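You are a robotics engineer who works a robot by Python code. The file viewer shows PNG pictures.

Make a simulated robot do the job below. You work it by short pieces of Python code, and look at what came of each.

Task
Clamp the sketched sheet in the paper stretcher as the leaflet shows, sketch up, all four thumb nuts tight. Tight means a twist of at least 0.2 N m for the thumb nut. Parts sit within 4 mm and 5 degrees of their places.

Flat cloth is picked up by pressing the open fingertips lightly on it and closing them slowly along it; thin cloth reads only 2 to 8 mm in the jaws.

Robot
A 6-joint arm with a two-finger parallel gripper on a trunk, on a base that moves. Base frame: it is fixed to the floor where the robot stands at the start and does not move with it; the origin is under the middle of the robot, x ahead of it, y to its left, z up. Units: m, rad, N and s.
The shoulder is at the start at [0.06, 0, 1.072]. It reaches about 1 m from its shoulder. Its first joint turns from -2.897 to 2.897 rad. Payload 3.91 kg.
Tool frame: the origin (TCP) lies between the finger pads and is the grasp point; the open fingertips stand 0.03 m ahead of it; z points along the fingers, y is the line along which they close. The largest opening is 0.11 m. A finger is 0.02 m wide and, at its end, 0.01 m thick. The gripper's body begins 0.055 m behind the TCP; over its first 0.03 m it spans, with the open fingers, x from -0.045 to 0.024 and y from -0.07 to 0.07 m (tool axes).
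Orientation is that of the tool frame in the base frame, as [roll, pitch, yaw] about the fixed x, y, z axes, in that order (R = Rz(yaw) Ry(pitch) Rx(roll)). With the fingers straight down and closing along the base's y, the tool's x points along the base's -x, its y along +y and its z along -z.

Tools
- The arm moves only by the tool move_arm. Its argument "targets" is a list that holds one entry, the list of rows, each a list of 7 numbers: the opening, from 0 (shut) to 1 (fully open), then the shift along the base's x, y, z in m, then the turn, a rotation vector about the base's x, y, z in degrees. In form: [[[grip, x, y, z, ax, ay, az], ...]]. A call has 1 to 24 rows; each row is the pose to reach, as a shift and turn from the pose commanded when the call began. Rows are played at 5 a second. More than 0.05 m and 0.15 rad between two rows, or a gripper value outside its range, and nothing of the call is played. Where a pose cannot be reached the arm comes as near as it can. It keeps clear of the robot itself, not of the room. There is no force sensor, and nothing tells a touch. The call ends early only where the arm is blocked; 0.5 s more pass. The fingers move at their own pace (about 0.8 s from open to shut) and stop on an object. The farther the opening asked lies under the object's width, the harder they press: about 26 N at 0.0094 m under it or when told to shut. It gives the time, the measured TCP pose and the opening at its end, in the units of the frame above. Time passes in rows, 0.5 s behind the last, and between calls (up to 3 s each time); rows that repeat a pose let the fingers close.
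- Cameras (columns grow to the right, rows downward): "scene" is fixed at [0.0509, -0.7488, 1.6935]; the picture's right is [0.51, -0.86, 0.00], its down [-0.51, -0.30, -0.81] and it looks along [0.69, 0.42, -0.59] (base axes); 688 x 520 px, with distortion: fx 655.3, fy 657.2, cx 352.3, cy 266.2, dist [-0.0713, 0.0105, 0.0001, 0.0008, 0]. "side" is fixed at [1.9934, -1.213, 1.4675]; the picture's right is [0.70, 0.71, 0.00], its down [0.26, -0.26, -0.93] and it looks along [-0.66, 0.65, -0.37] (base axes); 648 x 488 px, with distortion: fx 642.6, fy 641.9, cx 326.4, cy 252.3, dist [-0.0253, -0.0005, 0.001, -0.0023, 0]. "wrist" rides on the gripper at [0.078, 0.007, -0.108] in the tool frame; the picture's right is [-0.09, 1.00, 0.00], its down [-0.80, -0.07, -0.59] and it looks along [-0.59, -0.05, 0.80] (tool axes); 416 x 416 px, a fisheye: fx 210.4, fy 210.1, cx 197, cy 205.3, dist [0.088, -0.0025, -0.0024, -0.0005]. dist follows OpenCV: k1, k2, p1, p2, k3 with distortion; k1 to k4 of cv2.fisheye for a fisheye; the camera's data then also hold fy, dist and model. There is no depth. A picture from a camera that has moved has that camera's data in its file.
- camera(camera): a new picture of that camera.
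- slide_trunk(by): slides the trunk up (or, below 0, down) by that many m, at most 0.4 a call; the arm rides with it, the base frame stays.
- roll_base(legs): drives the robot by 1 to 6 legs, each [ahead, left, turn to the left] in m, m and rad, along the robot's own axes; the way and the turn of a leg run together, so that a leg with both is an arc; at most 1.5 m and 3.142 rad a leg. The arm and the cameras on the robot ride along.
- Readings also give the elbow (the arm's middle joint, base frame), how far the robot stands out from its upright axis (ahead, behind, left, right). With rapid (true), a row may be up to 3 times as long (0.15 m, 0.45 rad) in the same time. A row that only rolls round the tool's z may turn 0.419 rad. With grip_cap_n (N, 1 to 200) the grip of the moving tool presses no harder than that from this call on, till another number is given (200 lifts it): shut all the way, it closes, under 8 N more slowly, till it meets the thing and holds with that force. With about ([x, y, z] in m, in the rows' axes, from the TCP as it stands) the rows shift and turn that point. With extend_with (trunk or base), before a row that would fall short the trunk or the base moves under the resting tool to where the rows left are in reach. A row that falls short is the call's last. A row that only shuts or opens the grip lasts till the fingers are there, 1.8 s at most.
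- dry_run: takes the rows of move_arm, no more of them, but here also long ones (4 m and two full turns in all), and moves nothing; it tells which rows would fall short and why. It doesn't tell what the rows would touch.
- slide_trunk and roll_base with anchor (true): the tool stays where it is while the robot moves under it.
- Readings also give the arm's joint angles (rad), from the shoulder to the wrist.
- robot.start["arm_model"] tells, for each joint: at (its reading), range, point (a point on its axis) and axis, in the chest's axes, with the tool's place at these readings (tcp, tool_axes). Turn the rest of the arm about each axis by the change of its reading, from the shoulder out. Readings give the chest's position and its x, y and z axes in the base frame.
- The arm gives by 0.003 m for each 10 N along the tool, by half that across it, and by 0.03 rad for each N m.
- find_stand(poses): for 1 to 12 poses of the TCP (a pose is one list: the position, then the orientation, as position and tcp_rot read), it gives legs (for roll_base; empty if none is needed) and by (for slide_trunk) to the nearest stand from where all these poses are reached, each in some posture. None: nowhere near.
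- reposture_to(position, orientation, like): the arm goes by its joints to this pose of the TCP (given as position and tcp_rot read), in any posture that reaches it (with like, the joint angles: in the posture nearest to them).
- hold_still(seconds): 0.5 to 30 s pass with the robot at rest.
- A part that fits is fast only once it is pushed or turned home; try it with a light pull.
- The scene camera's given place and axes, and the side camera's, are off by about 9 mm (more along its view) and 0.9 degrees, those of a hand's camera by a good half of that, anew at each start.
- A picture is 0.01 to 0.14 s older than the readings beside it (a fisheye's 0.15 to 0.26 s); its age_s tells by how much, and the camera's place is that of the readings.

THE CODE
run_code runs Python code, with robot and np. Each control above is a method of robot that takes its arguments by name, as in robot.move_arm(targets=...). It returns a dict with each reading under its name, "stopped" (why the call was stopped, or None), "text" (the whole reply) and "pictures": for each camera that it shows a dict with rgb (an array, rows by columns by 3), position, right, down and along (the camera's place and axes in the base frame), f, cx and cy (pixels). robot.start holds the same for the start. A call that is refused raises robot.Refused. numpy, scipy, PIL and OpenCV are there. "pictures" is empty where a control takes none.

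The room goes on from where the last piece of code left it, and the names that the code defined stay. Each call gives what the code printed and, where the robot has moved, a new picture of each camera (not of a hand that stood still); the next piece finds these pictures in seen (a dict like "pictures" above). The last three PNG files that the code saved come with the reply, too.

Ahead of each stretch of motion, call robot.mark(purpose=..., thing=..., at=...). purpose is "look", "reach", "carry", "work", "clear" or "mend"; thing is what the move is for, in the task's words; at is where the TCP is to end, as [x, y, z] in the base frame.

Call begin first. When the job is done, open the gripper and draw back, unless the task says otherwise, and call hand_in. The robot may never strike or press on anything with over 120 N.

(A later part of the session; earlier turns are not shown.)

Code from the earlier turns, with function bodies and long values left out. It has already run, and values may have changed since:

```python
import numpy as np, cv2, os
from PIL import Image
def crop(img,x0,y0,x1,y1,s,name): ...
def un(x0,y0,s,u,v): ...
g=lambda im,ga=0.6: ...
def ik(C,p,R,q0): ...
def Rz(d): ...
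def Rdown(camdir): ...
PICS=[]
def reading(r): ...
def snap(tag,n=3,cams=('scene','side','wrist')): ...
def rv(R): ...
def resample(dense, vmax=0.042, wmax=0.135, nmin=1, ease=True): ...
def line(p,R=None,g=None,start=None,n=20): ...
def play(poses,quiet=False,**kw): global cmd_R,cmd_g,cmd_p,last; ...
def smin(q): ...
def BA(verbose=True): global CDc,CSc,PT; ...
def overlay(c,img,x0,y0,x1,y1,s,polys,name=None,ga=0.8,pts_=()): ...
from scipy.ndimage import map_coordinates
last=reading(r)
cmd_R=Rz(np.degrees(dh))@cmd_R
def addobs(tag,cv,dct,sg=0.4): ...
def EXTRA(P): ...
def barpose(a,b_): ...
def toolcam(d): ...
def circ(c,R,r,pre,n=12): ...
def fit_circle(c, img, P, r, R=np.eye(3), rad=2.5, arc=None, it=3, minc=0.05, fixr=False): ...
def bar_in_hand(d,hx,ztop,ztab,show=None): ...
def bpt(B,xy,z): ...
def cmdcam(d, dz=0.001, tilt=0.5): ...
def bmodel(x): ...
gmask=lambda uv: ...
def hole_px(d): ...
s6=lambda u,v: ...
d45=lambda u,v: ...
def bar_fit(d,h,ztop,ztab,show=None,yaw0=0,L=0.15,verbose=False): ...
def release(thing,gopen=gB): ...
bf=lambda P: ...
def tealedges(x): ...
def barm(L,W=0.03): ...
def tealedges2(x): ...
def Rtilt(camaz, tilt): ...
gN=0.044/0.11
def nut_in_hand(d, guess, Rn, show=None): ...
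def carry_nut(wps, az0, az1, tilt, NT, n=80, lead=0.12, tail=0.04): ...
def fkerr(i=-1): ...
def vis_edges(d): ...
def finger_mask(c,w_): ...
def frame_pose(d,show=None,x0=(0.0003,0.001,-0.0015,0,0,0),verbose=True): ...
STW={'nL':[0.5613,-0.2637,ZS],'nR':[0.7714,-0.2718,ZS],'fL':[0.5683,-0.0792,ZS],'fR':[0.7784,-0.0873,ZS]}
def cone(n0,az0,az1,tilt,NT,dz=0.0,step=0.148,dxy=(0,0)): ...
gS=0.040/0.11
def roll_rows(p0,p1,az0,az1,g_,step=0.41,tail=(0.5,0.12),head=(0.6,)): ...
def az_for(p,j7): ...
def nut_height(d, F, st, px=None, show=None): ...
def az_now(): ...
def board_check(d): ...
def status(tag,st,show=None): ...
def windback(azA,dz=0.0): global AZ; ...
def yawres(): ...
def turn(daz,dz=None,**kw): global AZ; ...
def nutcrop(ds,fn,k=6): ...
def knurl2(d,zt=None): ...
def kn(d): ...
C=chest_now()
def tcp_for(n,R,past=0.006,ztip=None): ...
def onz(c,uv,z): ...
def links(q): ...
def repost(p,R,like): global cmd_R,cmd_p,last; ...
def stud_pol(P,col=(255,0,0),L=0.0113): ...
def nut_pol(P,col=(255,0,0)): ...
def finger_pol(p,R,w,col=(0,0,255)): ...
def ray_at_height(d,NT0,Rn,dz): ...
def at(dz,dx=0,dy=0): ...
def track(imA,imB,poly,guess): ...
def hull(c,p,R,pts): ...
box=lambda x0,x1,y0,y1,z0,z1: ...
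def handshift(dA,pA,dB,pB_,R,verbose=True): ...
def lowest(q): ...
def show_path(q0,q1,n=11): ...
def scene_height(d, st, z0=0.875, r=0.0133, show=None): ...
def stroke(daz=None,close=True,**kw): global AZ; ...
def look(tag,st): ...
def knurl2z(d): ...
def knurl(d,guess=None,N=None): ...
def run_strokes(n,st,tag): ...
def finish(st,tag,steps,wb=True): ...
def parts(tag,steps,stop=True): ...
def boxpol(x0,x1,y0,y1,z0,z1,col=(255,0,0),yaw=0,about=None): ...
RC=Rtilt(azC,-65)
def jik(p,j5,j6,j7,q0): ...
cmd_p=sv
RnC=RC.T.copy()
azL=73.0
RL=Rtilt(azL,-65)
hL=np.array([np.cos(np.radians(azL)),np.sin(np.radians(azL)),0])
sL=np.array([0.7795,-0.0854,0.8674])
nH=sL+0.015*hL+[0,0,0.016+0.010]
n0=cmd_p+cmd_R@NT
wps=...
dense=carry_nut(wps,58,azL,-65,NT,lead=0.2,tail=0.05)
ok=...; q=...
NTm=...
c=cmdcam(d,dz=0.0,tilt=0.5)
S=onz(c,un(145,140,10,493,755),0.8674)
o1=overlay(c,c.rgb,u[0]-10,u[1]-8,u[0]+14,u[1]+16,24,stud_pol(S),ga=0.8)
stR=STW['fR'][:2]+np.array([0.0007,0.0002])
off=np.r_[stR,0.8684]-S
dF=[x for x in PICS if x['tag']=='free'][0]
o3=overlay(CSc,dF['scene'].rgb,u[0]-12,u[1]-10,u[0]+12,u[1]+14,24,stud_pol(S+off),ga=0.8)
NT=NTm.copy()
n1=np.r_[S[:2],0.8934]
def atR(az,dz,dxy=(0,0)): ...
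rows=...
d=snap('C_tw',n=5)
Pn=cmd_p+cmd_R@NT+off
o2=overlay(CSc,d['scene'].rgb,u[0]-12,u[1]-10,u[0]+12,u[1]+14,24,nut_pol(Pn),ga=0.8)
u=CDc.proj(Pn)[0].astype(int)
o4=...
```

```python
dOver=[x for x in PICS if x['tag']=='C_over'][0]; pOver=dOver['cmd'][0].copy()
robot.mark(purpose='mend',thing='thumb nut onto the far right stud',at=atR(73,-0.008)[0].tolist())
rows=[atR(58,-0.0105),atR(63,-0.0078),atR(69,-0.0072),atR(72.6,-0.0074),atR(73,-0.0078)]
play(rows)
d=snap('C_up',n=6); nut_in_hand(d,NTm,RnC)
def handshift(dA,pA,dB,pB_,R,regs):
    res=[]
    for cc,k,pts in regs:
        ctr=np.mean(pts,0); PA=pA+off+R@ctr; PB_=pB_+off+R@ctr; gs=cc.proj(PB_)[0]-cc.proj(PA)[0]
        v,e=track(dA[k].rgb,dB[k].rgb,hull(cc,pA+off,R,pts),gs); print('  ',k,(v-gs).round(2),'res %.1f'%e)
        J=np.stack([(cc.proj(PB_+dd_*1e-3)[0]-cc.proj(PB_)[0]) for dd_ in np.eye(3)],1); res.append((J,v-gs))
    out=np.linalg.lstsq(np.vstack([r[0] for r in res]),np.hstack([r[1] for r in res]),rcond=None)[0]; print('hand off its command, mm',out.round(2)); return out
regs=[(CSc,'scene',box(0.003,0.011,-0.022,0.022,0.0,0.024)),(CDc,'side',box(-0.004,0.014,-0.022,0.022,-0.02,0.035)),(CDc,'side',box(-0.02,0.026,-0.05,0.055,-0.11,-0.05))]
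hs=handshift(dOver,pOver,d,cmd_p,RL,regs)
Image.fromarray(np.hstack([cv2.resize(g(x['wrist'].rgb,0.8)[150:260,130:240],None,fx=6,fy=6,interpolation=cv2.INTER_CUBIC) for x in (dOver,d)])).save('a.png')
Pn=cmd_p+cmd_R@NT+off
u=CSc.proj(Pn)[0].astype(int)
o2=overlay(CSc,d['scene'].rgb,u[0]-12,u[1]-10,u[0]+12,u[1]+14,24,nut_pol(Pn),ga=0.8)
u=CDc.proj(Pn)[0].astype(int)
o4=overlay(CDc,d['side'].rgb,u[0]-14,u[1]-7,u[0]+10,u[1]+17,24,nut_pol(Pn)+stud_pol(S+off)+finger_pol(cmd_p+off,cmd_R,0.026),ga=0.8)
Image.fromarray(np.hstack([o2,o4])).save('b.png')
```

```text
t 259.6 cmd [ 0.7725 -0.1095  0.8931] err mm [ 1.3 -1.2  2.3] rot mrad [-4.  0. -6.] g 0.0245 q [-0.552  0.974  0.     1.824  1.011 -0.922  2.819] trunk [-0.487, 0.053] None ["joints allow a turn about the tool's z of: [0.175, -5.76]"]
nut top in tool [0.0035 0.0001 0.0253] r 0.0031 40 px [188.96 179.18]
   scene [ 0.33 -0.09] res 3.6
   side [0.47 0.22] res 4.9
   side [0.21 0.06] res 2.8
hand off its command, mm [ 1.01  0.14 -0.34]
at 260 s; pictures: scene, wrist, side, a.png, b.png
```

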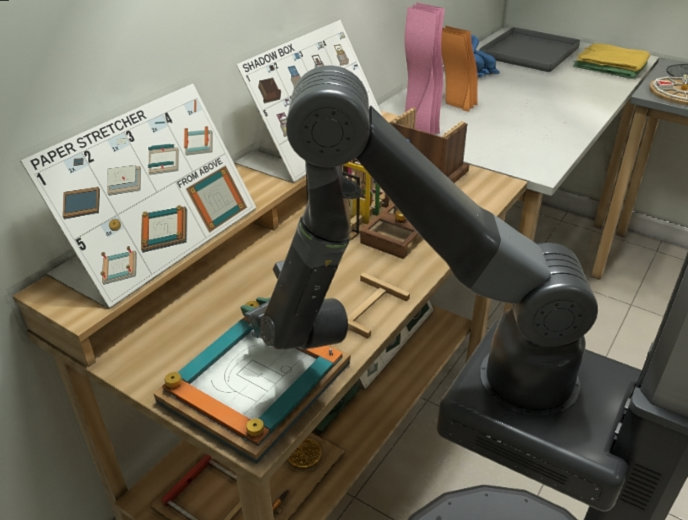

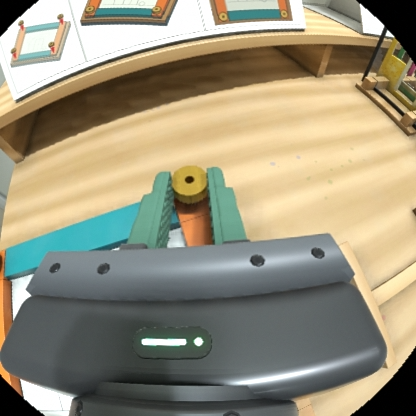

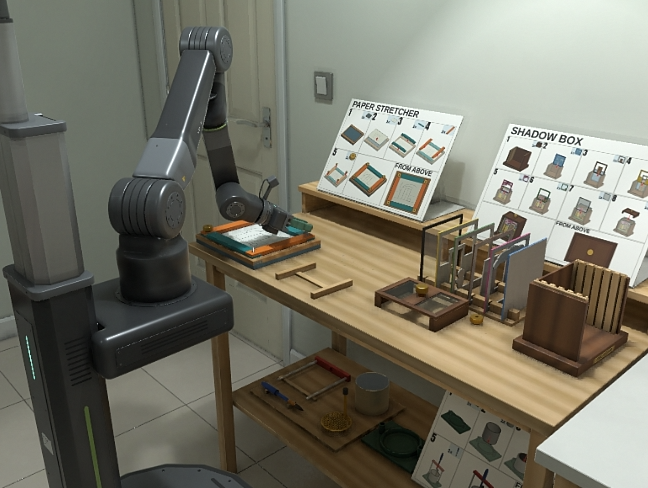

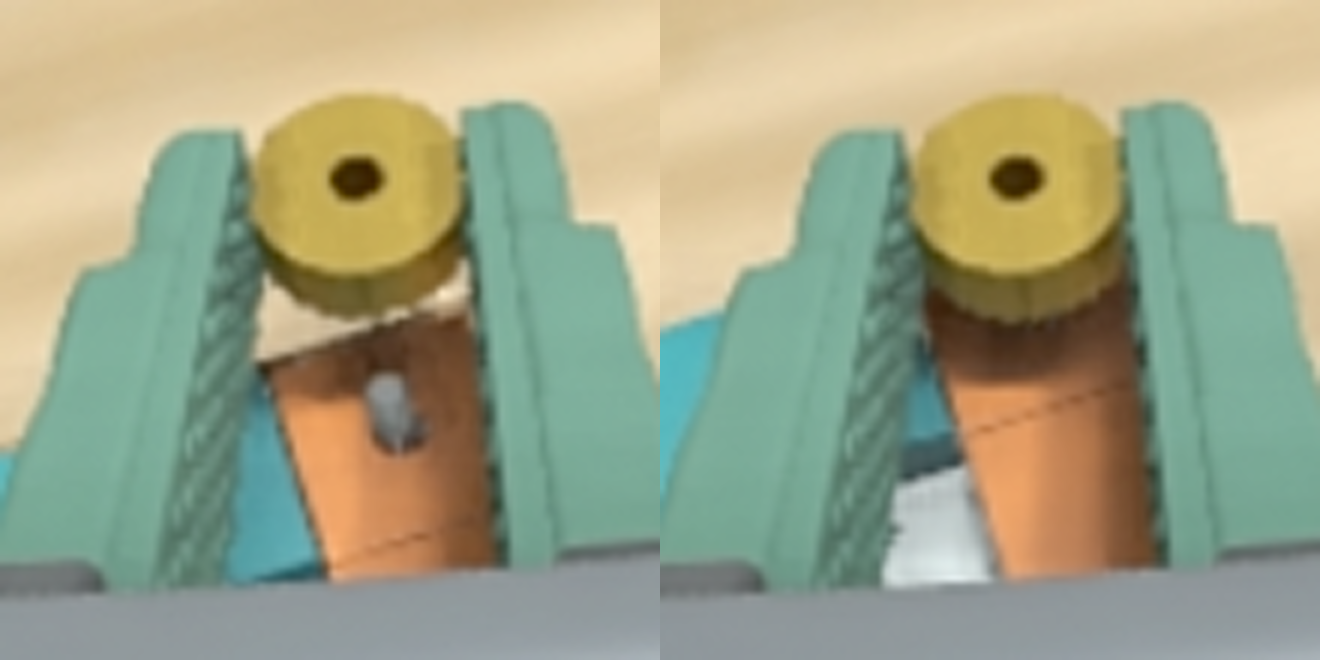

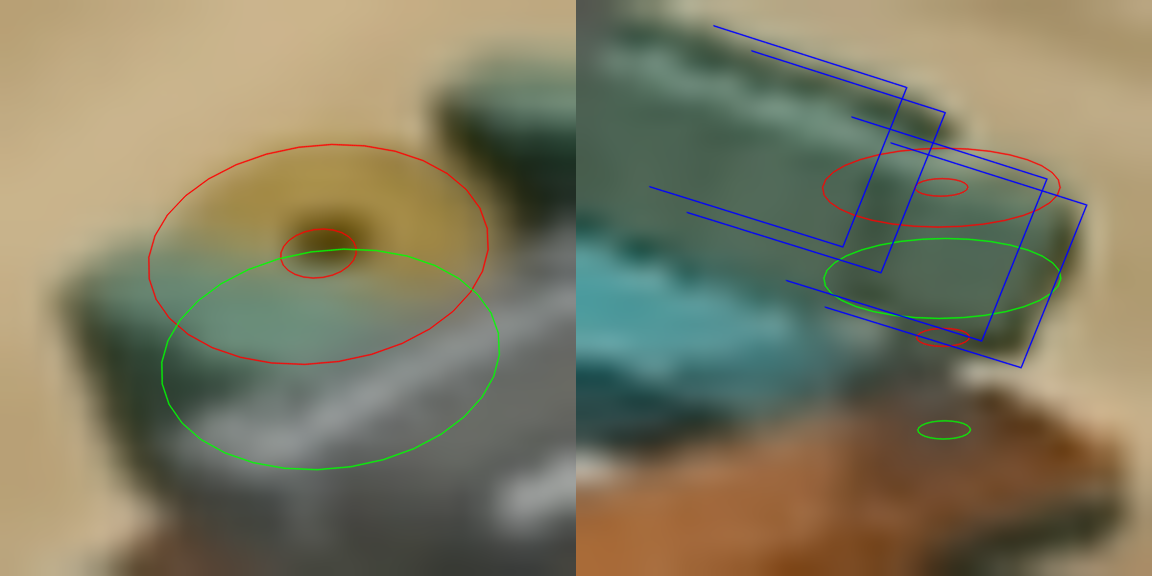

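```python
dUp=d
def plane_shift(dA,dB,pts,z=0.8561,half=0.004,tilt=0.0):
    # shift of the bar-top plane between two hand pictures, from small patches (cmd coords)
    cA=cmdcam(dA,dz=0,tilt=tilt); cB=cmdcam(dB,dz=0,tilt=tilt); gx=np.arange(-half,half+1e-6,0.0004); G=np.array([(a,b_,0) for a in gx for b_ in gx])
    def samp(c_,P): uv=c_.proj(P); return np.stack([map_coordinates(c_.rgb[...,k].astype(float),[uv[:,1],uv[:,0]],order=3) for k in range(3)],1)
    out=[]
    for P,n in pts:
        P=np.r_[P,z]; n=np.r_[n,0]; A=samp(cA,P+G); A=A-A.mean(0); A/=np.linalg.norm(A); ss=np.arange(-0.003,0.00301,0.0001); sc=[]
        for s_ in ss:
            B=samp(cB,P+G+s_*n); B=B-B.mean(0); sc.append((A*B).sum()/np.linalg.norm(B))
        j=int(np.argmax(sc)); out.append(ss[j]); print('   at',P[:2].round(4),'along',n[:2].round(2),'shift %.2f mm'%(ss[j]*1e3),'ncc %.3f'%sc[j])
    return out
cA=cmdcam(dOver,dz=0,tilt=0); cB=cmdcam(dUp,dz=0,tilt=0)
def ortho(c_,x0,x1,y0,y1,z=0.8561,r=0.0002):
    X,Y=np.meshgrid(np.arange(x0,x1,r),np.arange(y1,y0,-r)); uv=c_.proj(np.c_[X.ravel(),Y.ravel(),np.full(X.size,z)]).astype(np.float32)
    return cv2.remap(g(c_.rgb,0.8),uv[:,0].reshape(X.shape),uv[:,1].reshape(X.shape),cv2.INTER_CUBIC)
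Image.fromarray(np.vstack([ortho(x,0.60,0.82,-0.15,-0.05) for x in (cA,cB)])).save('a.png')
```

```text
at 260 s; pictures: a.png
```

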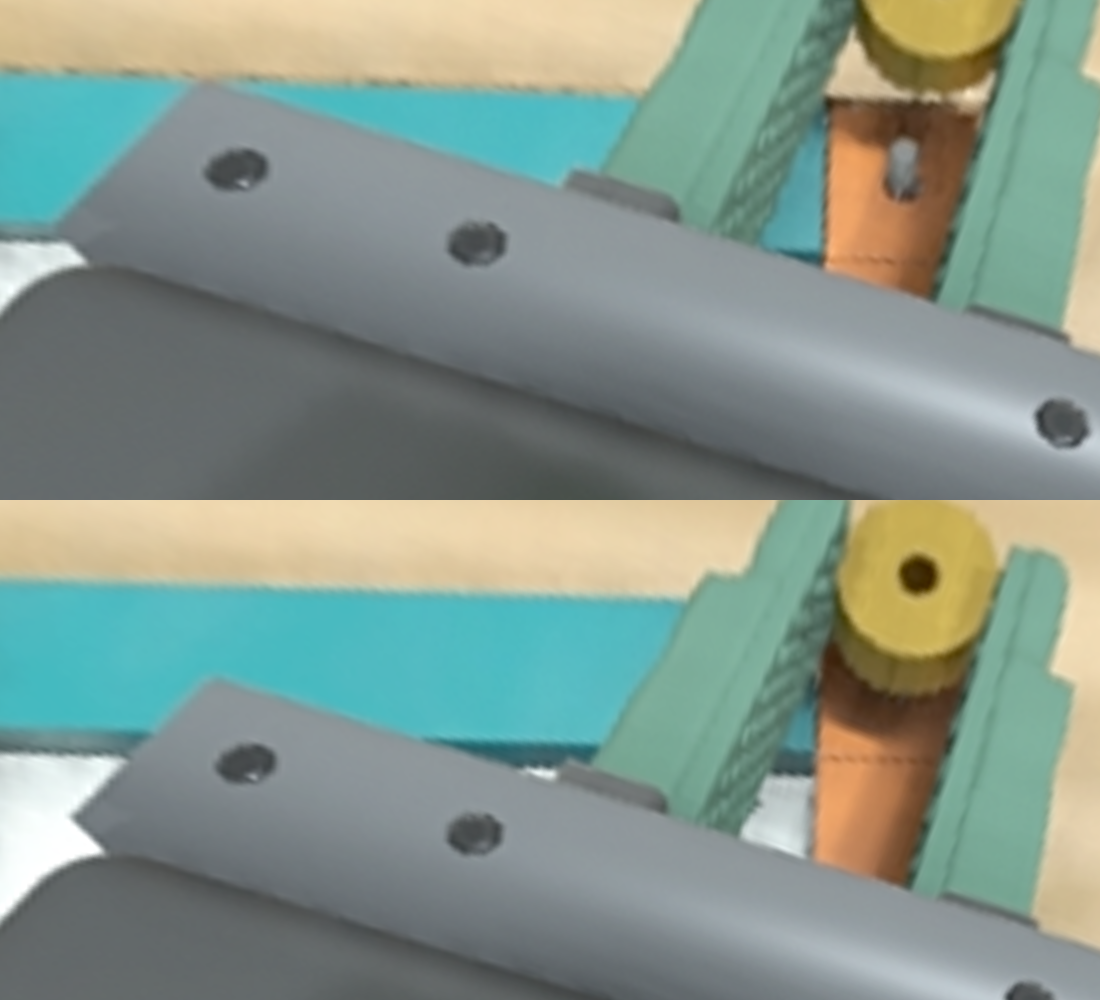

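```python
r=robot.camera(camera='wrist'); print(r['text'][:300]); print({k:v for k,v in r['pictures']['wrist'].items() if k in('age_s',)})
dUp2=snap('C_up2',n=6)
pts=[((0.765,-0.096),(1,0)),((0.7645,-0.104),(1,0)),((0.775,-0.102),(0,1)),((0.70,-0.068),(0,1)),((0.72,-0.069),(0,1)),((0.61,-0.065),(0,1))]
print('first'); plane_shift(dOver,dUp,pts,half=0.003); print('fresh'); plane_shift(dOver,dUp2,pts,half=0.003)
hs=handshift(dOver,pOver,dUp2,cmd_p,RL,regs)
```

```text
taken
{'age_s': 0.216}
first
   at [ 0.765 -0.096] along [1 0] shift -1.70 mm ncc 0.936
   at [ 0.7645 -0.104 ] along [1 0] shift -1.60 mm ncc 0.639
   at [ 0.775 -0.102] along [0 1] shift 0.10 mm ncc 0.724
   at [ 0.7   -0.068] along [0 1] shift -1.10 mm ncc 0.953
   at [ 0.72  -0.069] along [0 1] shift -0.50 mm ncc 0.956
   at [ 0.61  -0.065] along [0 1] shift -1.50 mm ncc 0.962
fresh
   at [ 0.765 -0.096] along [1 0] shift -1.70 mm ncc 0.937
   at [ 0.7645 -0.104 ] along [1 0] shift -1.60 mm ncc 0.641
   at [ 0.775 -0.102] along [0 1] shift 0.10 mm ncc 0.725
   at [ 0.7   -0.068] along [0 1] shift -1.10 mm ncc 0.953
   at [ 0.72  -0.069] along [0 1] shift -0.50 mm ncc 0.955
   at [ 0.61  -0.065] along [0 1] shift -1.50 mm ncc 0.962
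   scene [ 0.32 -0.09] res 3.5
   side [0.47 0.23] res 5.0
   side [0.21 0.06] res 2.7
hand off its command, mm [ 1.01  0.14 -0.35]
at 260 s; pictures: none, as the robot has not moved
```

```python
def rest(t=0.5):
    global last
    r=robot.hold_still(seconds=t); last=reading(r); print('err mm',((last['p']-cmd_p)*1e3).round(1),'rot',(rv(last['R']@cmd_R.T)*1e3).round(0))
rest()
dUp3=snap('C_up3',n=6)
sh=plane_shift(dOver,dUp3,pts,half=0.003)
hs=handshift(dOver,pOver,dUp3,cmd_p,RL,regs)
print(onz(cmdcam(dOver,dz=0,tilt=0),un(145,140,10,493,755),0.8674))
```

```text
err mm [ 1.4 -1.3  2.3] rot [-5.  0. -9.]
   at [ 0.765 -0.096] along [1 0] shift -2.00 mm ncc 0.963
   at [ 0.7645 -0.104 ] along [1 0] shift -1.80 mm ncc 0.682
   at [ 0.775 -0.102] along [0 1] shift -0.20 mm ncc 0.737
   at [ 0.7   -0.068] along [0 1] shift -1.00 mm ncc 0.953
   at [ 0.72  -0.069] along [0 1] shift -0.50 mm ncc 0.957
   at [ 0.61  -0.065] along [0 1] shift -1.10 mm ncc 0.965
   scene [ 0.31 -0.1 ] res 3.8
   side [0.5  0.26] res 4.8
   side [0.19 0.11] res 2.9
hand off its command, mm [ 1.04  0.19 -0.42]
[ 0.77972942 -0.0861499   0.8674    ]
at 260 s; pictures: scene, wrist, side
```

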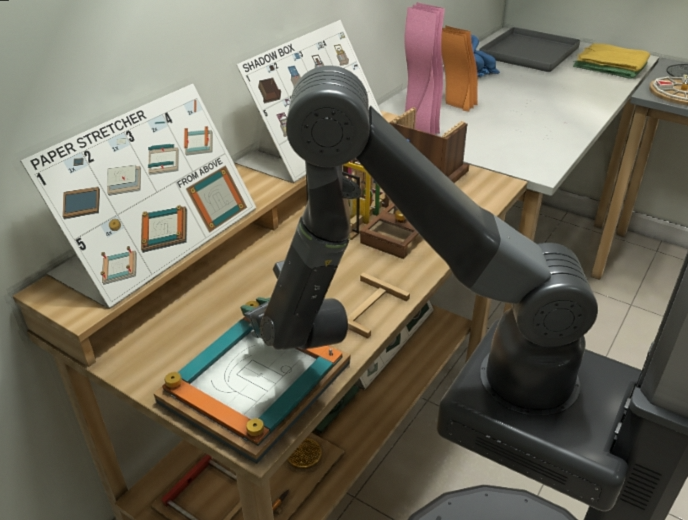

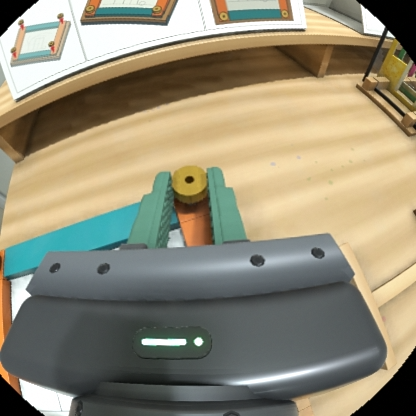

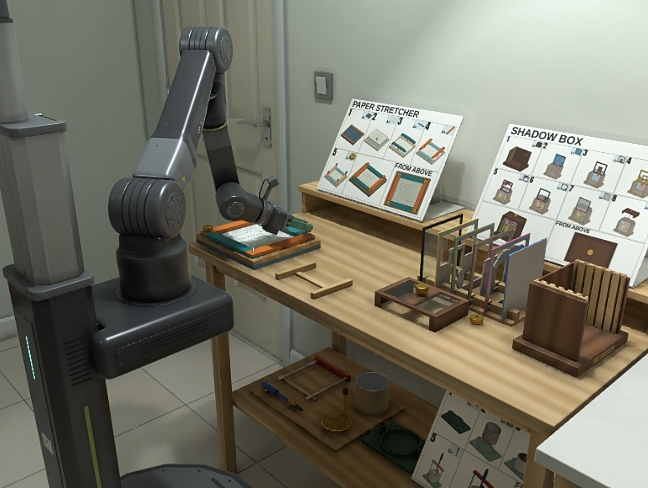

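```python
def board_shift(dA,dB):
    for nm,cc,k,P,h in (('nutA',CSc,'scene',[0.5616,-0.264,0.868],13),('nutB',CSc,'scene',[0.5686,-0.079,0.868],12),('nR stud',CSc,'scene',[0.772,-0.272,0.858],9),('corner',CSc,'scene',[0.80,-0.29,0.84],9),('side nR',CDc,'side',[0.79,-0.285,0.845],10),('side fR',CDc,'side',[0.81,-0.06,0.835],6),('side nL',CDc,'side',[0.55,-0.275,0.85],8)):
        u=cc.proj(np.array(P))[0]; v,e=track(dA[k].rgb,dB[k].rgb,[u+[-h,-h],u+[h,-h],u+[h,h],u+[-h,h]],(0,0))
        J=np.stack([(cc.proj(np.array(P)+dd_*1e-3)[0]-u) for dd_ in np.eye(3)[:2]],1); print(nm,v.round(2),'mm',np.linalg.solve(J,v).round(2),'res %.1f'%e)
board_shift(dOver,dUp3)
```

```text
nutA [0.01 0.01] mm [-0.01 -0.02] res 2.6
nutB [-0. -0.] mm [0. 0.] res 0.8
nR stud [0.01 0.03] mm [-0.06 -0.06] res 0.8
corner [ 0. -0.] mm [0.01 0.  ] res 0.3
side nR [-0.01 -0.  ] mm [-0.03  0.01] res 0.7
side fR [0.01 0.07] mm [ 0.41 -0.38] res 1.0
side nL [-0.01 -0.  ] mm [-0.04 -0.02] res 0.6
at 260 s; pictures: none, as the robot has not moved
```

```python
cx=(-0.0018,-0.0002)
rows=[atR(73,-0.0084,(cx[0]*0.7,cx[1])),atR(73,-0.009,cx),atR(73,-0.0091,cx)]
play(rows)
d=snap('C_al',n=6)
pts=[((0.765,-0.096),(1,0)),((0.765,-0.092),(1,0)),((0.775,-0.102),(0,1)),((0.725,-0.069),(0,1))]
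sh=plane_shift(dOver,d,pts,half=0.003); hs=handshift(dOver,pOver,d,cmd_p,RL,regs)
print('nut-stud x %.2f y %.2f'%((cx[0]-np.mean(sh[:2]))*1e3,(cx[1]-sh[2])*1e3))
```

```text
t 261.1 cmd [ 0.7707 -0.1097  0.8918] err mm [ 1.5 -1.4  1. ] rot mrad [-5. -1. -1.] g 0.0245 q [-0.555  0.976  0.     1.824  1.005 -0.923  2.822] trunk [-0.487, 0.053] None ["joints allow a turn about the tool's z of: [0.175, -5.76]"]
   at [ 0.765 -0.096] along [1 0] shift -1.20 mm ncc 0.878
   at [ 0.765 -0.092] along [1 0] shift -1.10 mm ncc 0.629
   at [ 0.775 -0.102] along [0 1] shift -0.60 mm ncc 0.641
   at [ 0.725 -0.069] along [0 1] shift -0.10 mm ncc 0.932
   scene [0.19 0.17] res 3.9
   side [0.22 0.25] res 4.4
   side [0.17 0.21] res 3.3
hand off its command, mm [ 0.51  0.1  -0.67]
nut-stud x -0.65 y 0.40
at 261 s; pictures: scene, wrist, side
```

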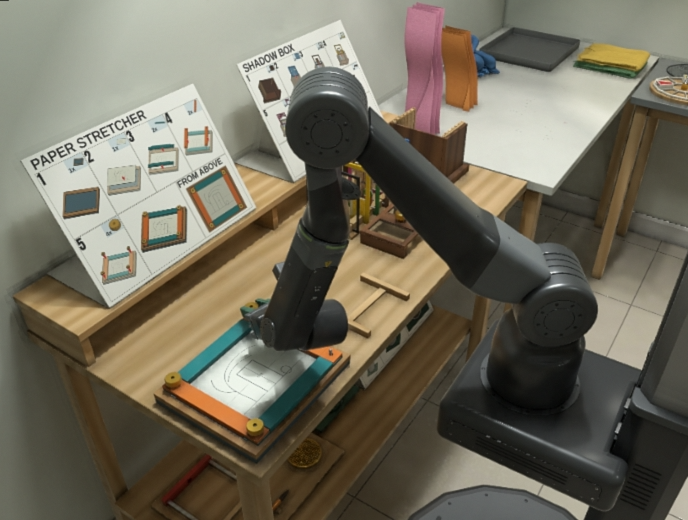

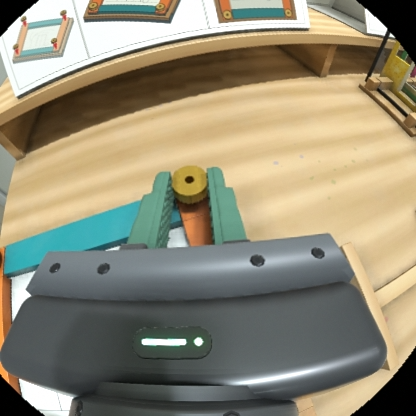

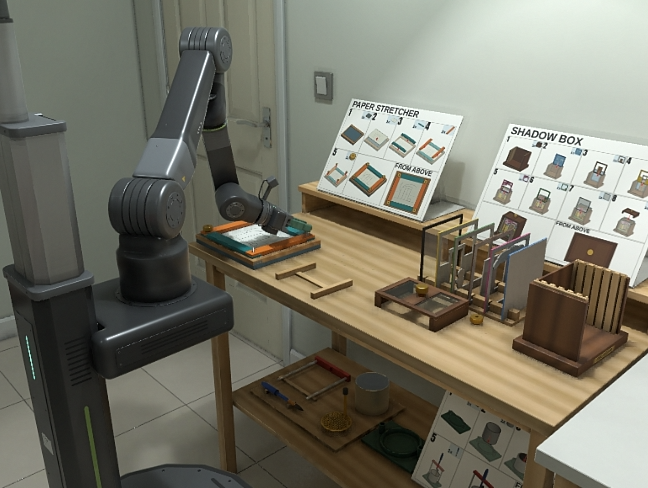

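```python
cx=(-0.0013,-0.0003)
rows=[atR(73,-0.0096,cx),atR(73,-0.0108,cx),atR(73,-0.0119,cx),atR(73,-0.0121,cx)]
play(rows)
d=snap('C_on',n=6)
sh=plane_shift(dOver,d,pts,half=0.003); hs=handshift(dOver,pOver,d,cmd_p,RL,regs)
print('nut-stud x %.2f y %.2f'%((cx[0]-np.mean(sh[:2]))*1e3,(cx[1]-sh[2])*1e3),'actual dz',-12.1+hs[2])
```

```text
t 262.1 cmd [ 0.7712 -0.1098  0.8888] err mm [ 0.2 -1.9  1.3] rot mrad [-5. -1. -3.] g 0.0245 q [-0.557  0.984  0.     1.822  1.004 -0.927  2.831] trunk [-0.487, 0.053] None ["joints allow a turn about the tool's z of: [0.175, -5.76]"]
   at [ 0.765 -0.096] along [1 0] shift -1.30 mm ncc 0.867
   at [ 0.765 -0.092] along [1 0] shift -1.10 mm ncc 0.669
   at [ 0.775 -0.102] along [0 1] shift -0.10 mm ncc 0.539
   at [ 0.725 -0.069] along [0 1] shift 0.10 mm ncc 0.928
   scene [0.43 0.29] res 4.2
   side [-0.12  0.08] res 3.9
   side [-0.1  -0.02] res 3.6
hand off its command, mm [ 0.12 -0.76 -0.12]
nut-stud x -0.10 y -0.20 actual dz -12.218093121387893
at 262 s; pictures: scene, wrist, side
```

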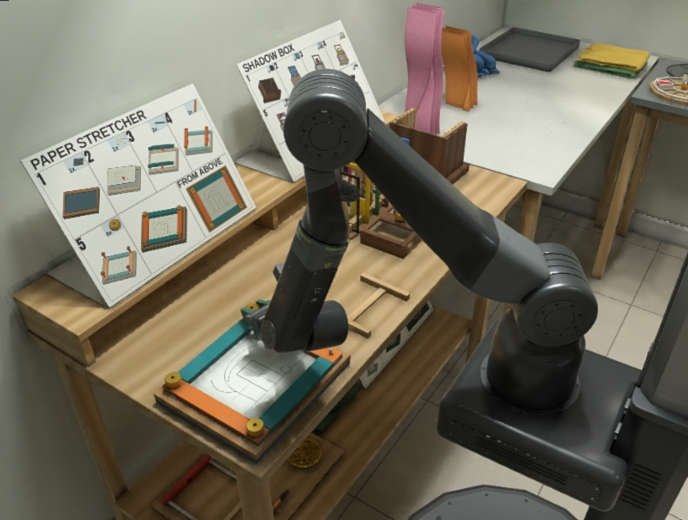

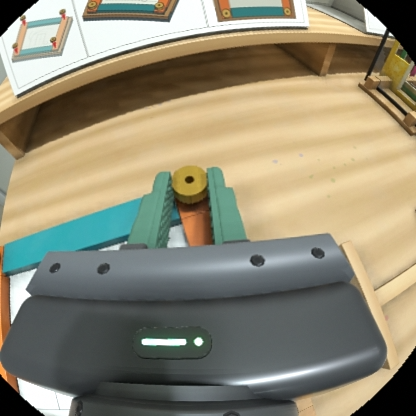

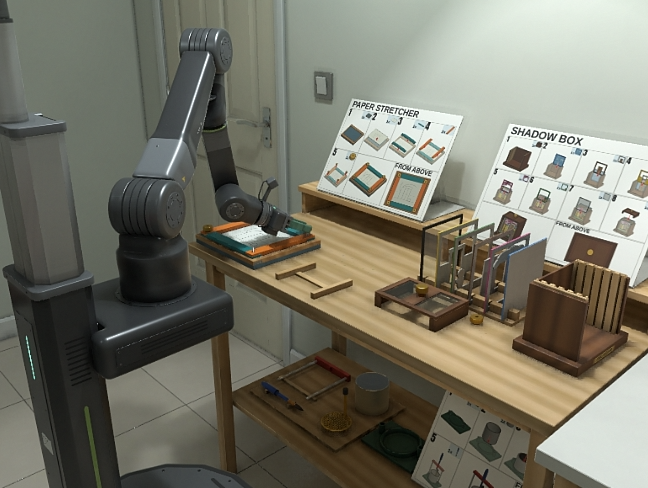

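```python
cx=(-0.0013,-0.0005)
robot.mark(purpose='work',thing='thumb nut onto the far right stud',at=atR(58,-0.0152,cx)[0].tolist())
rows=[atR(72,-0.0128,cx),atR(68,-0.0136,cx),atR(63,-0.0144,cx),atR(59.5,-0.015,cx),atR(58.2,-0.0152,cx),atR(58,-0.0152,cx)]
play(rows)
d=snap('C_tw2',n=5); nut_in_hand(d,NTm,RnC)
Pn=cmd_p+cmd_R@NT+off+[0.001,0,0]; u=CDc.proj(Pn)[0].astype(int)
o4=overlay(CDc,d['side'].rgb,u[0]-14,u[1]-7,u[0]+10,u[1]+17,24,nut_pol(Pn)+stud_pol(S+off)+finger_pol(cmd_p+off+[0.001,0,0],cmd_R,0.026),ga=0.8)
o5=overlay(CDc,[x for x in PICS if x['tag']=='C_tw'][0]['side'].rgb,u[0]-14,u[1]-7,u[0]+10,u[1]+17,24,nut_pol(Pn)+stud_pol(S+off),ga=0.8)
Image.fromarray(np.hstack([o5,o4])).save('a.png')
```

```text
t 263.5 cmd [ 0.7654 -0.1073  0.8857] err mm [-0.8 -1.7  0.2] rot mrad [-6. -5. -3.] g 0.0245 q [-0.578  1.002  0.     1.672  1.384 -0.986  2.625] trunk [-0.487, 0.053] None ["joints allow a turn about the tool's z of: [0.349, -5.585]"]
nut top in tool [0.0035 0.0001 0.0253] r 0.0031 40 px [188.91 179.18]
at 263 s; pictures: scene, wrist, side, a.png
```

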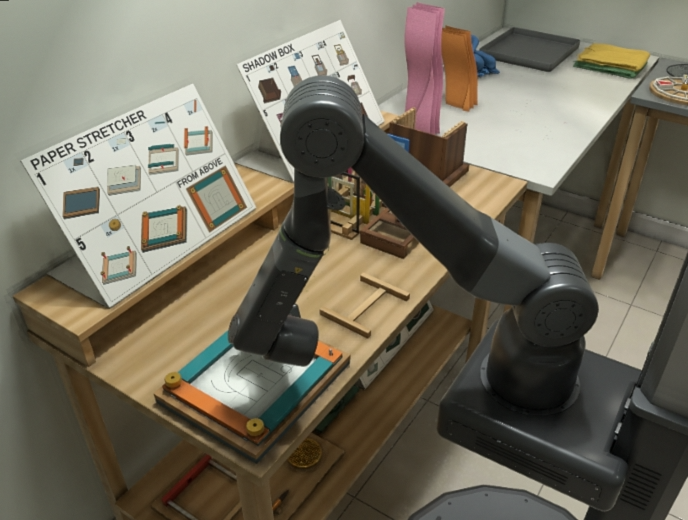

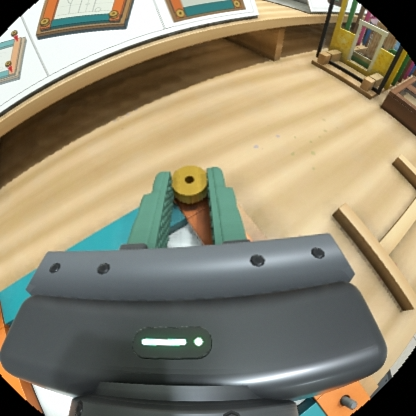

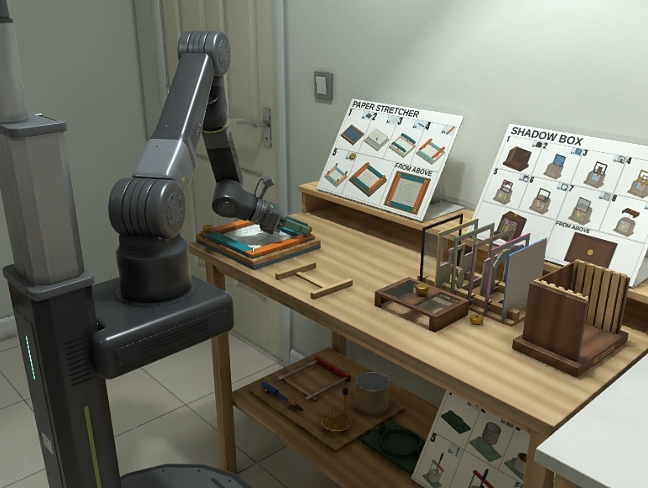

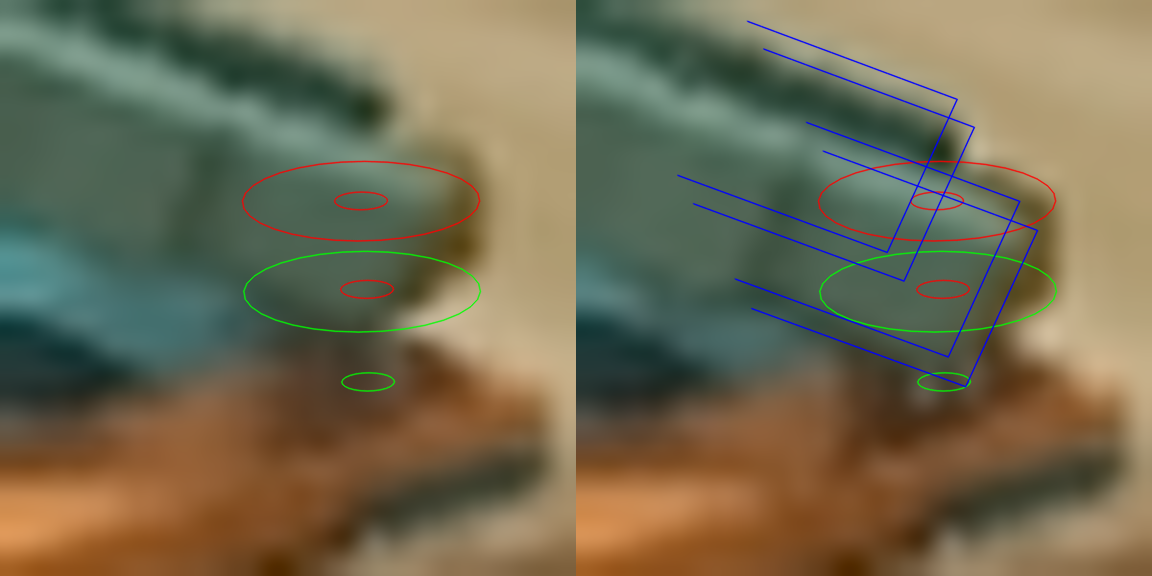

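```python
pV=np.array([0.7787,-0.0864,0.8928]); azA=az_for(pV,-2.93); azB=az_for(pV,2.93); print(azA,azB)
pH=pV+[0,0,0.054]; qH,e=ik(C,pH,Rdown(azA),[-0.3,0.8,0,1.4,0,0.9,-2.9]); print(qH.round(2))
RU=Rtilt(80,-52)@Rz(-10); pU=np.array([0.785,-0.108,0.960]); qU,e=ik(C,pU,RU,last['q']); print(qU.round(3),e,smin(qU))
show_path(qU,qH)
rows=[(cmd_p.copy(),cmd_R,gN),(cmd_p+[0,-0.001,0.010],cmd_R,gN),(cmd_p+[0.001,-0.002,0.028],Rtilt(62,-63),gN)]
rows+=resample(line(pU,RU,gN,start=rows[-1]),ease=False)
zmin=min(lowest(qU+(qH-qU)*t)[0][2] for t in np.linspace(0,1,30)); print('zmin',zmin,len(rows))
q=last['q']
for p,R,_ in rows:
    q,e=ik(C,p,R,q); print((p+0.03*R[:,2]).round(3),q.round(2),'%.3f'%smin(q),lowest(q)[0].round(3))
```

```text
94.37668234399376 -241.37658560266865
[-0.3   0.79  0.    1.44  0.    0.91 -2.93]
[-0.395  0.67   0.     1.829  1.184 -0.463  2.189] 1.8174817987374335e-09 -0.04947163788449861
0.00 tip [ 0.789 -0.084  0.941] dir [ 0.14  0.78 -0.62] lowest [ 0.756 -0.088  0.929] body z 0.965 wrist z 1.046 max y -0.076 smin -0.049
0.10 tip [ 0.762 -0.069  0.937] dir [ 0.01  0.76 -0.65] lowest [ 0.741 -0.087  0.915] body z 0.944 wrist z 1.049 max y -0.050 smin -0.034
0.20 tip [ 0.738 -0.059  0.932] dir [-0.11  0.72 -0.68] lowest [ 0.738 -0.084  0.906] body z 0.936 wrist z 1.053 max y -0.035 smin -0.018
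0.30 tip [ 0.72  -0.056  0.927] dir [-0.2   0.66 -0.73] lowest [ 0.722 -0.081  0.902] body z 0.939 wrist z 1.057 max y -0.030 smin -0.001
0.40 tip [ 0.707 -0.056  0.921] dir [-0.26  0.57 -0.77] lowest [ 0.73  -0.074  0.9  ] body z 0.942 wrist z 1.063 max y -0.038 smin 0.018
0.50 tip [ 0.702 -0.059  0.915] dir [-0.3   0.48 -0.83] lowest [ 0.735 -0.061  0.903] body z 0.958 wrist z 1.069 max y -0.044 smin 0.038
0.60 tip [ 0.704 -0.065  0.91 ] dir [-0.3   0.38 -0.88] lowest [ 0.687 -0.095  0.903] body z 0.968 wrist z 1.076 max y -0.033 smin 0.060
0.70 tip [ 0.714 -0.071  0.907] dir [-0.26  0.28 -0.92] lowest [ 0.717 -0.105  0.896] body z 0.962 wrist z 1.084 max y -0.025 smin 0.083
0.80 tip [ 0.73  -0.077  0.906] dir [-0.2   0.18 -0.96] lowest [ 0.753 -0.102  0.897] body z 0.968 wrist z 1.093 max y -0.020 smin 0.105
0.90 tip [ 0.752 -0.082  0.909] dir [-0.11  0.08 -0.99] lowest [ 0.776 -0.107  0.904] body z 0.983 wrist z 1.102 max y -0.003 smin 0.126
1.00 tip [ 0.778 -0.086  0.916] dir [-0. -0. -1.] lowest [ 0.812 -0.073  0.916] body z 1.001 wrist z 1.111 max y 0.011 smin 0.138
zmin 0.8955579619306783 7
[ 0.78  -0.084  0.873] [-0.58  1.    0.    1.67  1.37 -0.98  2.64] -0.112 [ 0.806 -0.105  0.864]
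[ 0.78  -0.085  0.883] [-0.58  0.98  0.    1.68  1.38 -0.98  2.62] -0.112 [ 0.806 -0.106  0.874]
[ 0.779 -0.086  0.9  ] [-0.56  0.91  0.    1.73  1.34 -0.9   2.59] -0.102 [ 0.807 -0.105  0.891]
[ 0.781 -0.085  0.91 ] [-0.53  0.85  0.    1.77  1.28 -0.81  2.51] -0.090 [ 0.748 -0.076  0.9  ]
[ 0.784 -0.085  0.921] [-0.49  0.79  0.    1.8   1.22 -0.71  2.43] -0.077 [ 0.75  -0.08   0.909]
[ 0.787 -0.085  0.931] [-0.45  0.73  0.    1.82  1.19 -0.59  2.33] -0.064 [ 0.753 -0.084  0.919]
[ 0.789 -0.085  0.942] [-0.39  0.67  0.    1.83  1.18 -0.46  2.19] -0.049 [ 0.756 -0.088  0.929]
at 263 s; pictures: none, as the robot has not moved
```

```python
robot.mark(purpose='clear',thing='thumb nut on the far right stud',at=pU.tolist())
play(rows)
robot.mark(purpose='reach',thing='thumb nut on the far right stud',at=pV.tolist())
repost(pH,Rdown(azA),qH); AZ=azA
d=snap('C_hover',n=5); board_check(d)
c=cmdcam(d,dz=0.0,tilt=0.5); F=frame_pose(d); print(F(np.r_[STW['fR'][:2],0.8684]))
h=fit_circle(c,c.rgb,np.r_[pV[:2],0.8755],0.013,rad=3,minc=0.04); h=fit_circle(c,c.rgb,h[0],0.013,rad=2,minc=0.04); print(h)
h2=fit_circle(c,c.rgb,h[0],0.003,rad=2,fixr=True,minc=0.03); print(h2)
u=c.proj(h2[0])[0].astype(int); overlay(c,c.rgb,u[0]-35,u[1]-35,u[0]+35,u[1]+35,12,nut_pol(h2[0]),'a.png')
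scene_height(d,stR)
```

```text
t 266.0 cmd [ 0.785 -0.108  0.96 ] err mm [-0.6 -1.1  0.9] rot mrad [ 1. -2. -3.] g 0.0433 q [-0.4    0.665  0.     1.829  1.197 -0.468  2.178] trunk [-0.487, 0.053] None ["joints allow a turn about the tool's z of: [0.873, -5.061]"]
t 272.2 cmd [ 0.7787 -0.0864  0.9468] err mm [ 1.1 -1.8  1.3] rot mrad [-1. -4. -6.] g 0.0433 q [-0.309  0.78   0.     1.449 -0.003  0.911 -2.916] [-0.487, 0.053] None
board [ 0.671  -0.1752] -2.08
frame shift mm [ 0.5 -0.3 -3.2] mrad [-2.2  4.2  0.4] n 160 med px 0.15
[ 0.77819711 -0.08796746  0.86536267]
(array([ 0.778559  , -0.08726397,  0.8755    ]), np.float64(0.013503726486364232), 38, np.float64(0.19370068412633523))
(array([ 0.77859874, -0.08675161,  0.8755    ]), np.float64(0.003000133817727893), 40, np.float64(0.18724502069404714))
scene: top above bar 19.6 mm, off axis 0.3 [251.4  308.98]
at 272 s; pictures: scene, wrist, side, a.png
```

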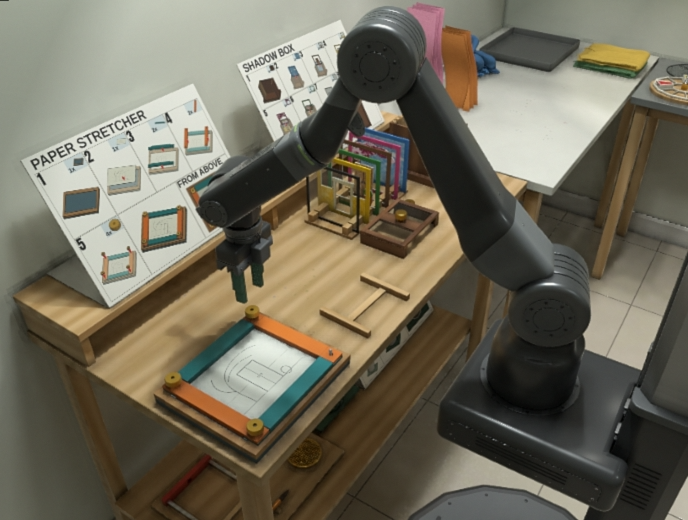

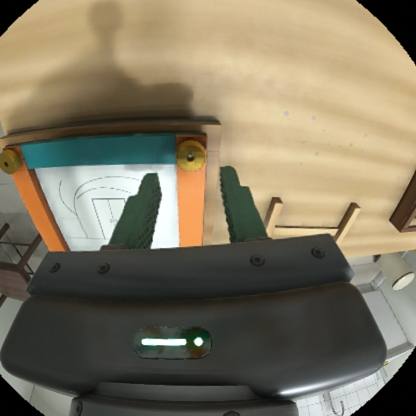

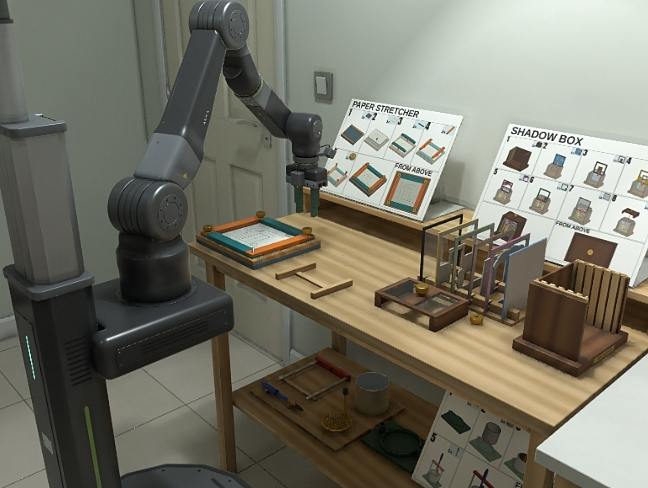

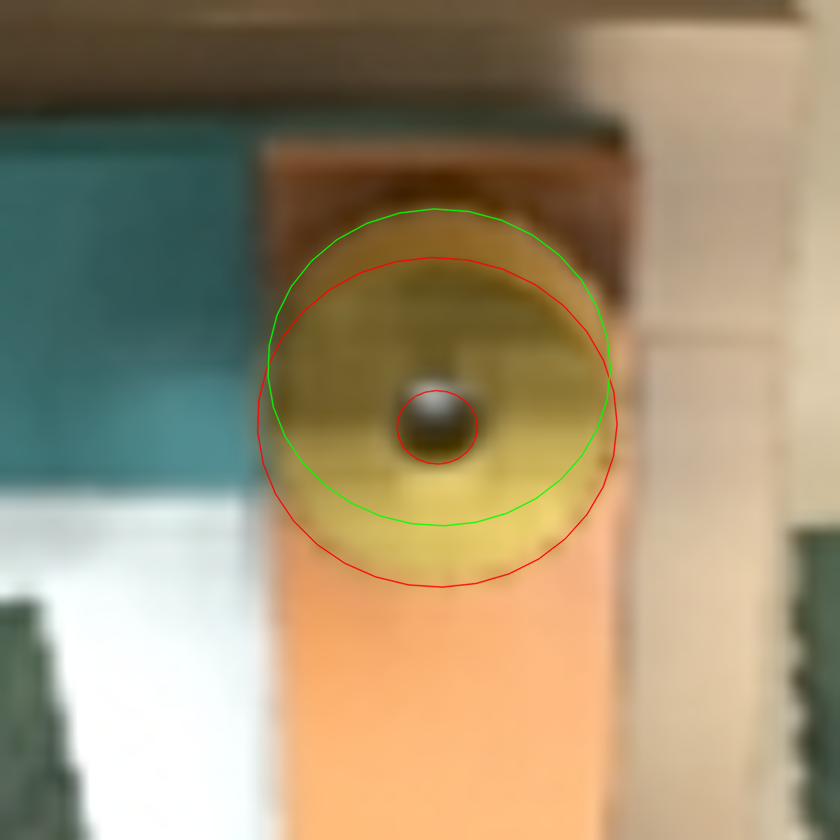

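```python
pV=np.array([0.7787,-0.0866,0.8928])
robot.mark(purpose='reach',thing='thumb nut on the far right stud',at=pV.tolist())
rows=resample(line(pV,cmd_R,gS),vmax=0.025)
play(rows+[(pV,cmd_R,0.0)],grip_cap_n=15)
d=look('C_g','fR')
robot.mark(purpose='work',thing='thumb nut on the far right stud',at=(pV-[0,0,0.0042]).tolist())
stroke(close=False)
d=look('C_s1','fR')
d=run_strokes(3,'fR','C')
```

```text
t 274.6 cmd [ 0.7787 -0.0866  0.8928] err mm [ 0.2 -2.3  0.2] rot mrad [-1. -4. -6.] g 0.0248 q [-0.311  0.874  0.     1.47  -0.005  0.796 -2.913] trunk [-0.487, 0.053] None ["joints allow a turn about the tool's z of: [5.934, 0.0]"]
nut top above bar 19.2 mm, off axis 0.8 mm, px [189.01 189.89] top [ 0.7786 -0.0881  0.8737]
knurl amp 0.213 tooth at 0.3 hole px [189.16 189.34] contrast 0.33
board [ 0.671  -0.1752] -2.07
yaw err -6.2 g 0.0248
t 278.3 cmd [ 0.7787 -0.0866  0.8919] err mm [ 1.2 -1.4  0.5] rot mrad [-2. -3. -3.] g 0.0248 q [-0.307  0.878  0.     1.468 -0.002  0.796  2.939] trunk [-0.487, 0.053] None ["joints allow a turn about the tool's z of: [0.0, -5.934]"]
nut top above bar 17.5 mm, off axis 0.3 mm, px [189.02 189.29] top [ 0.7791 -0.0878  0.8726]
knurl amp 0.230 tooth at 1.1 hole px [188.94 189.59] contrast 0.23
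board [ 0.671  -0.1752] -2.07
yaw err -3.4 g 0.0248
t 282.5 cmd [ 0.7787 -0.0866  0.8919] err mm [-0.7 -2.1  1.8] rot mrad [-1. -1. -7.] g 0.04 q [-0.309  0.876  0.     1.468 -0.002  0.799 -2.918] trunk [-0.487, 0.053] None ["joints allow a turn about the tool's z of: [5.934, 0.0]"]
nut top above bar 18.2 mm, off axis 0.1 mm, px [188.97 188.79] top [ 0.7785 -0.0878  0.8718]
knurl amp 0.123 tooth at 5.1 hole px [188.96 188.73] contrast 0.36
t 287.5 cmd [ 0.7787 -0.0866  0.8909] err mm [ 1.9 -2.2  0.3] rot mrad [-5. -3. -7.] g 0.0257 q [-0.307  0.88   0.     1.463  0.     0.803  2.943] trunk [-0.487, 0.053] None ["joints allow a turn about the tool's z of: [0.0, -5.934]"]
knurl amp 0.131 tooth at 5.5 hole px [189.09 188.8 ] contrast 0.25
board [ 0.671  -0.1753] -2.06
nut top above bar 16.9 mm, off axis 0.3 mm, px [189.07 188.81] top [ 0.7791 -0.0876  0.8713]
   stroke 0 dphase 0.4 dpx [0.13 0.07] yaw err -7.4 g 0.0257
t 291.7 cmd [ 0.7787 -0.0866  0.8909] err mm [ 0.9 -1.7  1.3] rot mrad [ 1. -3. -3.] g 0.0406 q [-0.307  0.876  0.     1.47  -0.002  0.792 -2.923] trunk [-0.487, 0.053] None ["joints allow a turn about the tool's z of: [5.934, 0.0]"]
nut top above bar 16.9 mm, off axis 0.1 mm, px [189.06 188.79] top [ 0.7786 -0.0877  0.871 ]
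knurl amp 0.189 tooth at -5.9 hole px [189.23 188.78] contrast 0.41
t 296.6 cmd [ 0.7787 -0.0866  0.89  ] err mm [ 0.  -1.2  2.2] rot mrad [-1. -5.  1.] g 0.026 q [-0.309  0.88   0.     1.468 -0.007  0.794  2.943] trunk [-0.487, 0.053] None ["joints allow a turn about the tool's z of: [0.0, -5.934]"]
knurl amp 0.188 tooth at -3.7 hole px [188.98 188.8 ] contrast 0.24
board [ 0.6711 -0.1752] -2.09
nut top above bar 16.2 mm, off axis 0.4 mm, px [188.93 188.81] top [ 0.7789 -0.0873  0.8709]
   stroke 1 dphase 2.2 dpx [-0.25  0.02] yaw err 0.6 g 0.026
t 301.0 cmd [ 0.7787 -0.0866  0.89  ] err mm [ 0.7 -1.3  0.5] rot mrad [-4. -3. -4.] g 0.0398 q [-0.307  0.878  0.     1.466 -0.002  0.799 -2.92 ] trunk [-0.487, 0.053] None ["joints allow a turn about the tool's z of: [5.934, 0.0]"]
nut top above bar 16.0 mm, off axis 0.2 mm, px [188.3  188.24] top [ 0.7781 -0.0875  0.8699]
knurl amp 0.193 tooth at 0.8 hole px [188.32 188.22] contrast 0.39
t 306.0 cmd [ 0.7787 -0.0866  0.8891] err mm [ 1.5 -2.5 -0.8] rot mrad [-0.  1. -4.] g 0.0248 q [-0.307  0.881  0.     1.47  -0.003  0.791  2.943] trunk [-0.487, 0.053] None ["joints allow a turn about the tool's z of: [0.0, -5.934]"]
knurl amp 0.173 tooth at 2.9 hole px [188.95 188.58] contrast 0.26
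board [ 0.6712 -0.1752] -2.11
nut top above bar 15.5 mm, off axis 0.5 mm, px [188.96 188.71] top [ 0.7788 -0.0874  0.8696]
   stroke 2 dphase 2.1 dpx [0.63 0.36] yaw err -4.4 g 0.0248
at 306 s; pictures: scene, wrist, side
```

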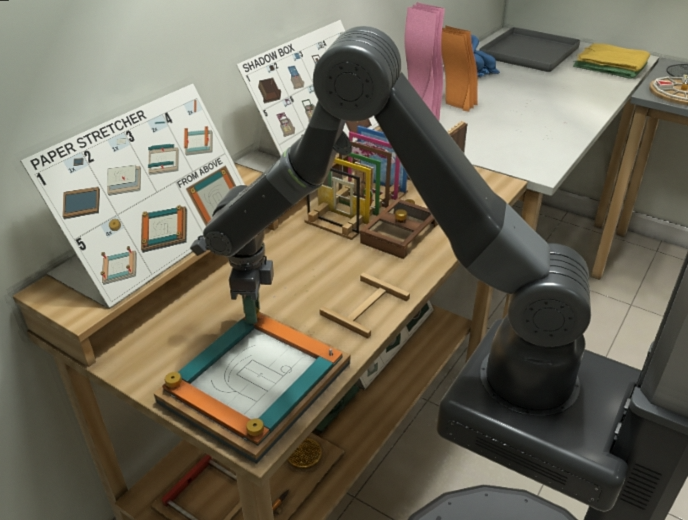

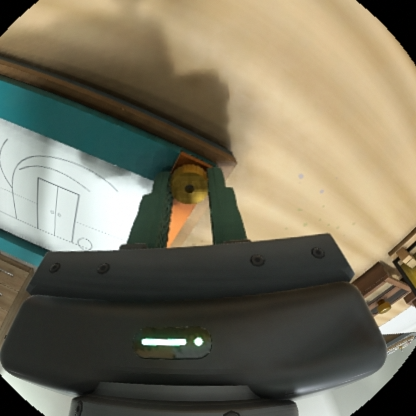

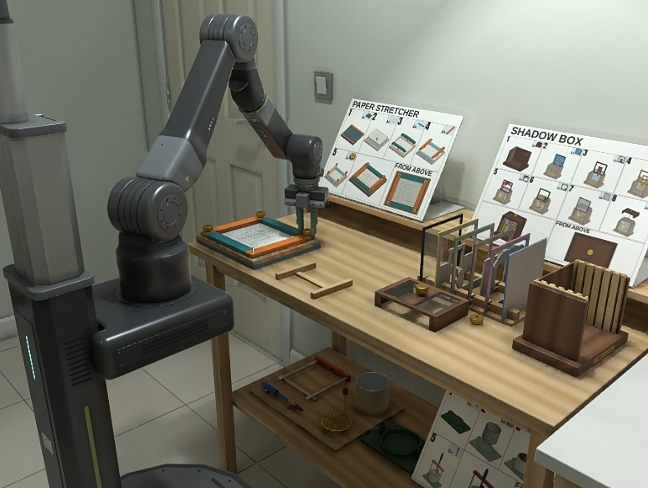

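```python
d=finish('fR','C',[-157.5])
d=parts('Cz',[-22.5,-22.5],stop=False)
```

```text
t 310.3 cmd [ 0.7787 -0.0866  0.8891] err mm [ 1.6 -2.1  0.3] rot mrad [-5. -4. -3.] g 0.0399 q [-0.307  0.883  0.     1.466 -0.002  0.796 -2.92 ] trunk [-0.487, 0.053] None ["joints allow a turn about the tool's z of: [5.934, 0.0]"]
knurl amp 0.173 tooth at 7.3 hole px [188.99 188.78] contrast 0.36
g 0.0255 yaw err -2.2
AZ -63.123317656006236 yawres -1585.2 yaw err -2.3
knurl amp 0.062 tooth at 6.2 hole px [188.99 189.56] contrast 0.15
board [ 0.6712 -0.1753] -2.12
   part 0 -157.5 dphase -1.1 dpx [-0.    0.79] yaw err -2.3 g 0.0254
knurl amp 0.062 tooth at 6.2 hole px [188.99 189.56] contrast 0.15
AZ -85.62331765600624 yawres -1588.3 yaw err 3.4
knurl amp 0.003 tooth at 3.9 hole px [189.2  189.41] contrast 0.16
board [ 0.6712 -0.1752] -2.12
   part 0 -22.5 dphase -2.3 dpx [ 0.21 -0.15] yaw err 3.4 g 0.0253
AZ -108.12331765600624 yawres -1585.7 yaw err 0.1
knurl amp 0.124 tooth at 6.9 hole px [189.25 189.97] contrast 0.31
board [ 0.6712 -0.1752] -2.14
   part 1 -22.5 dphase 3.0 dpx [0.04 0.56] yaw err 0.1 g 0.0249
at 315 s; pictures: scene, wrist, side
```

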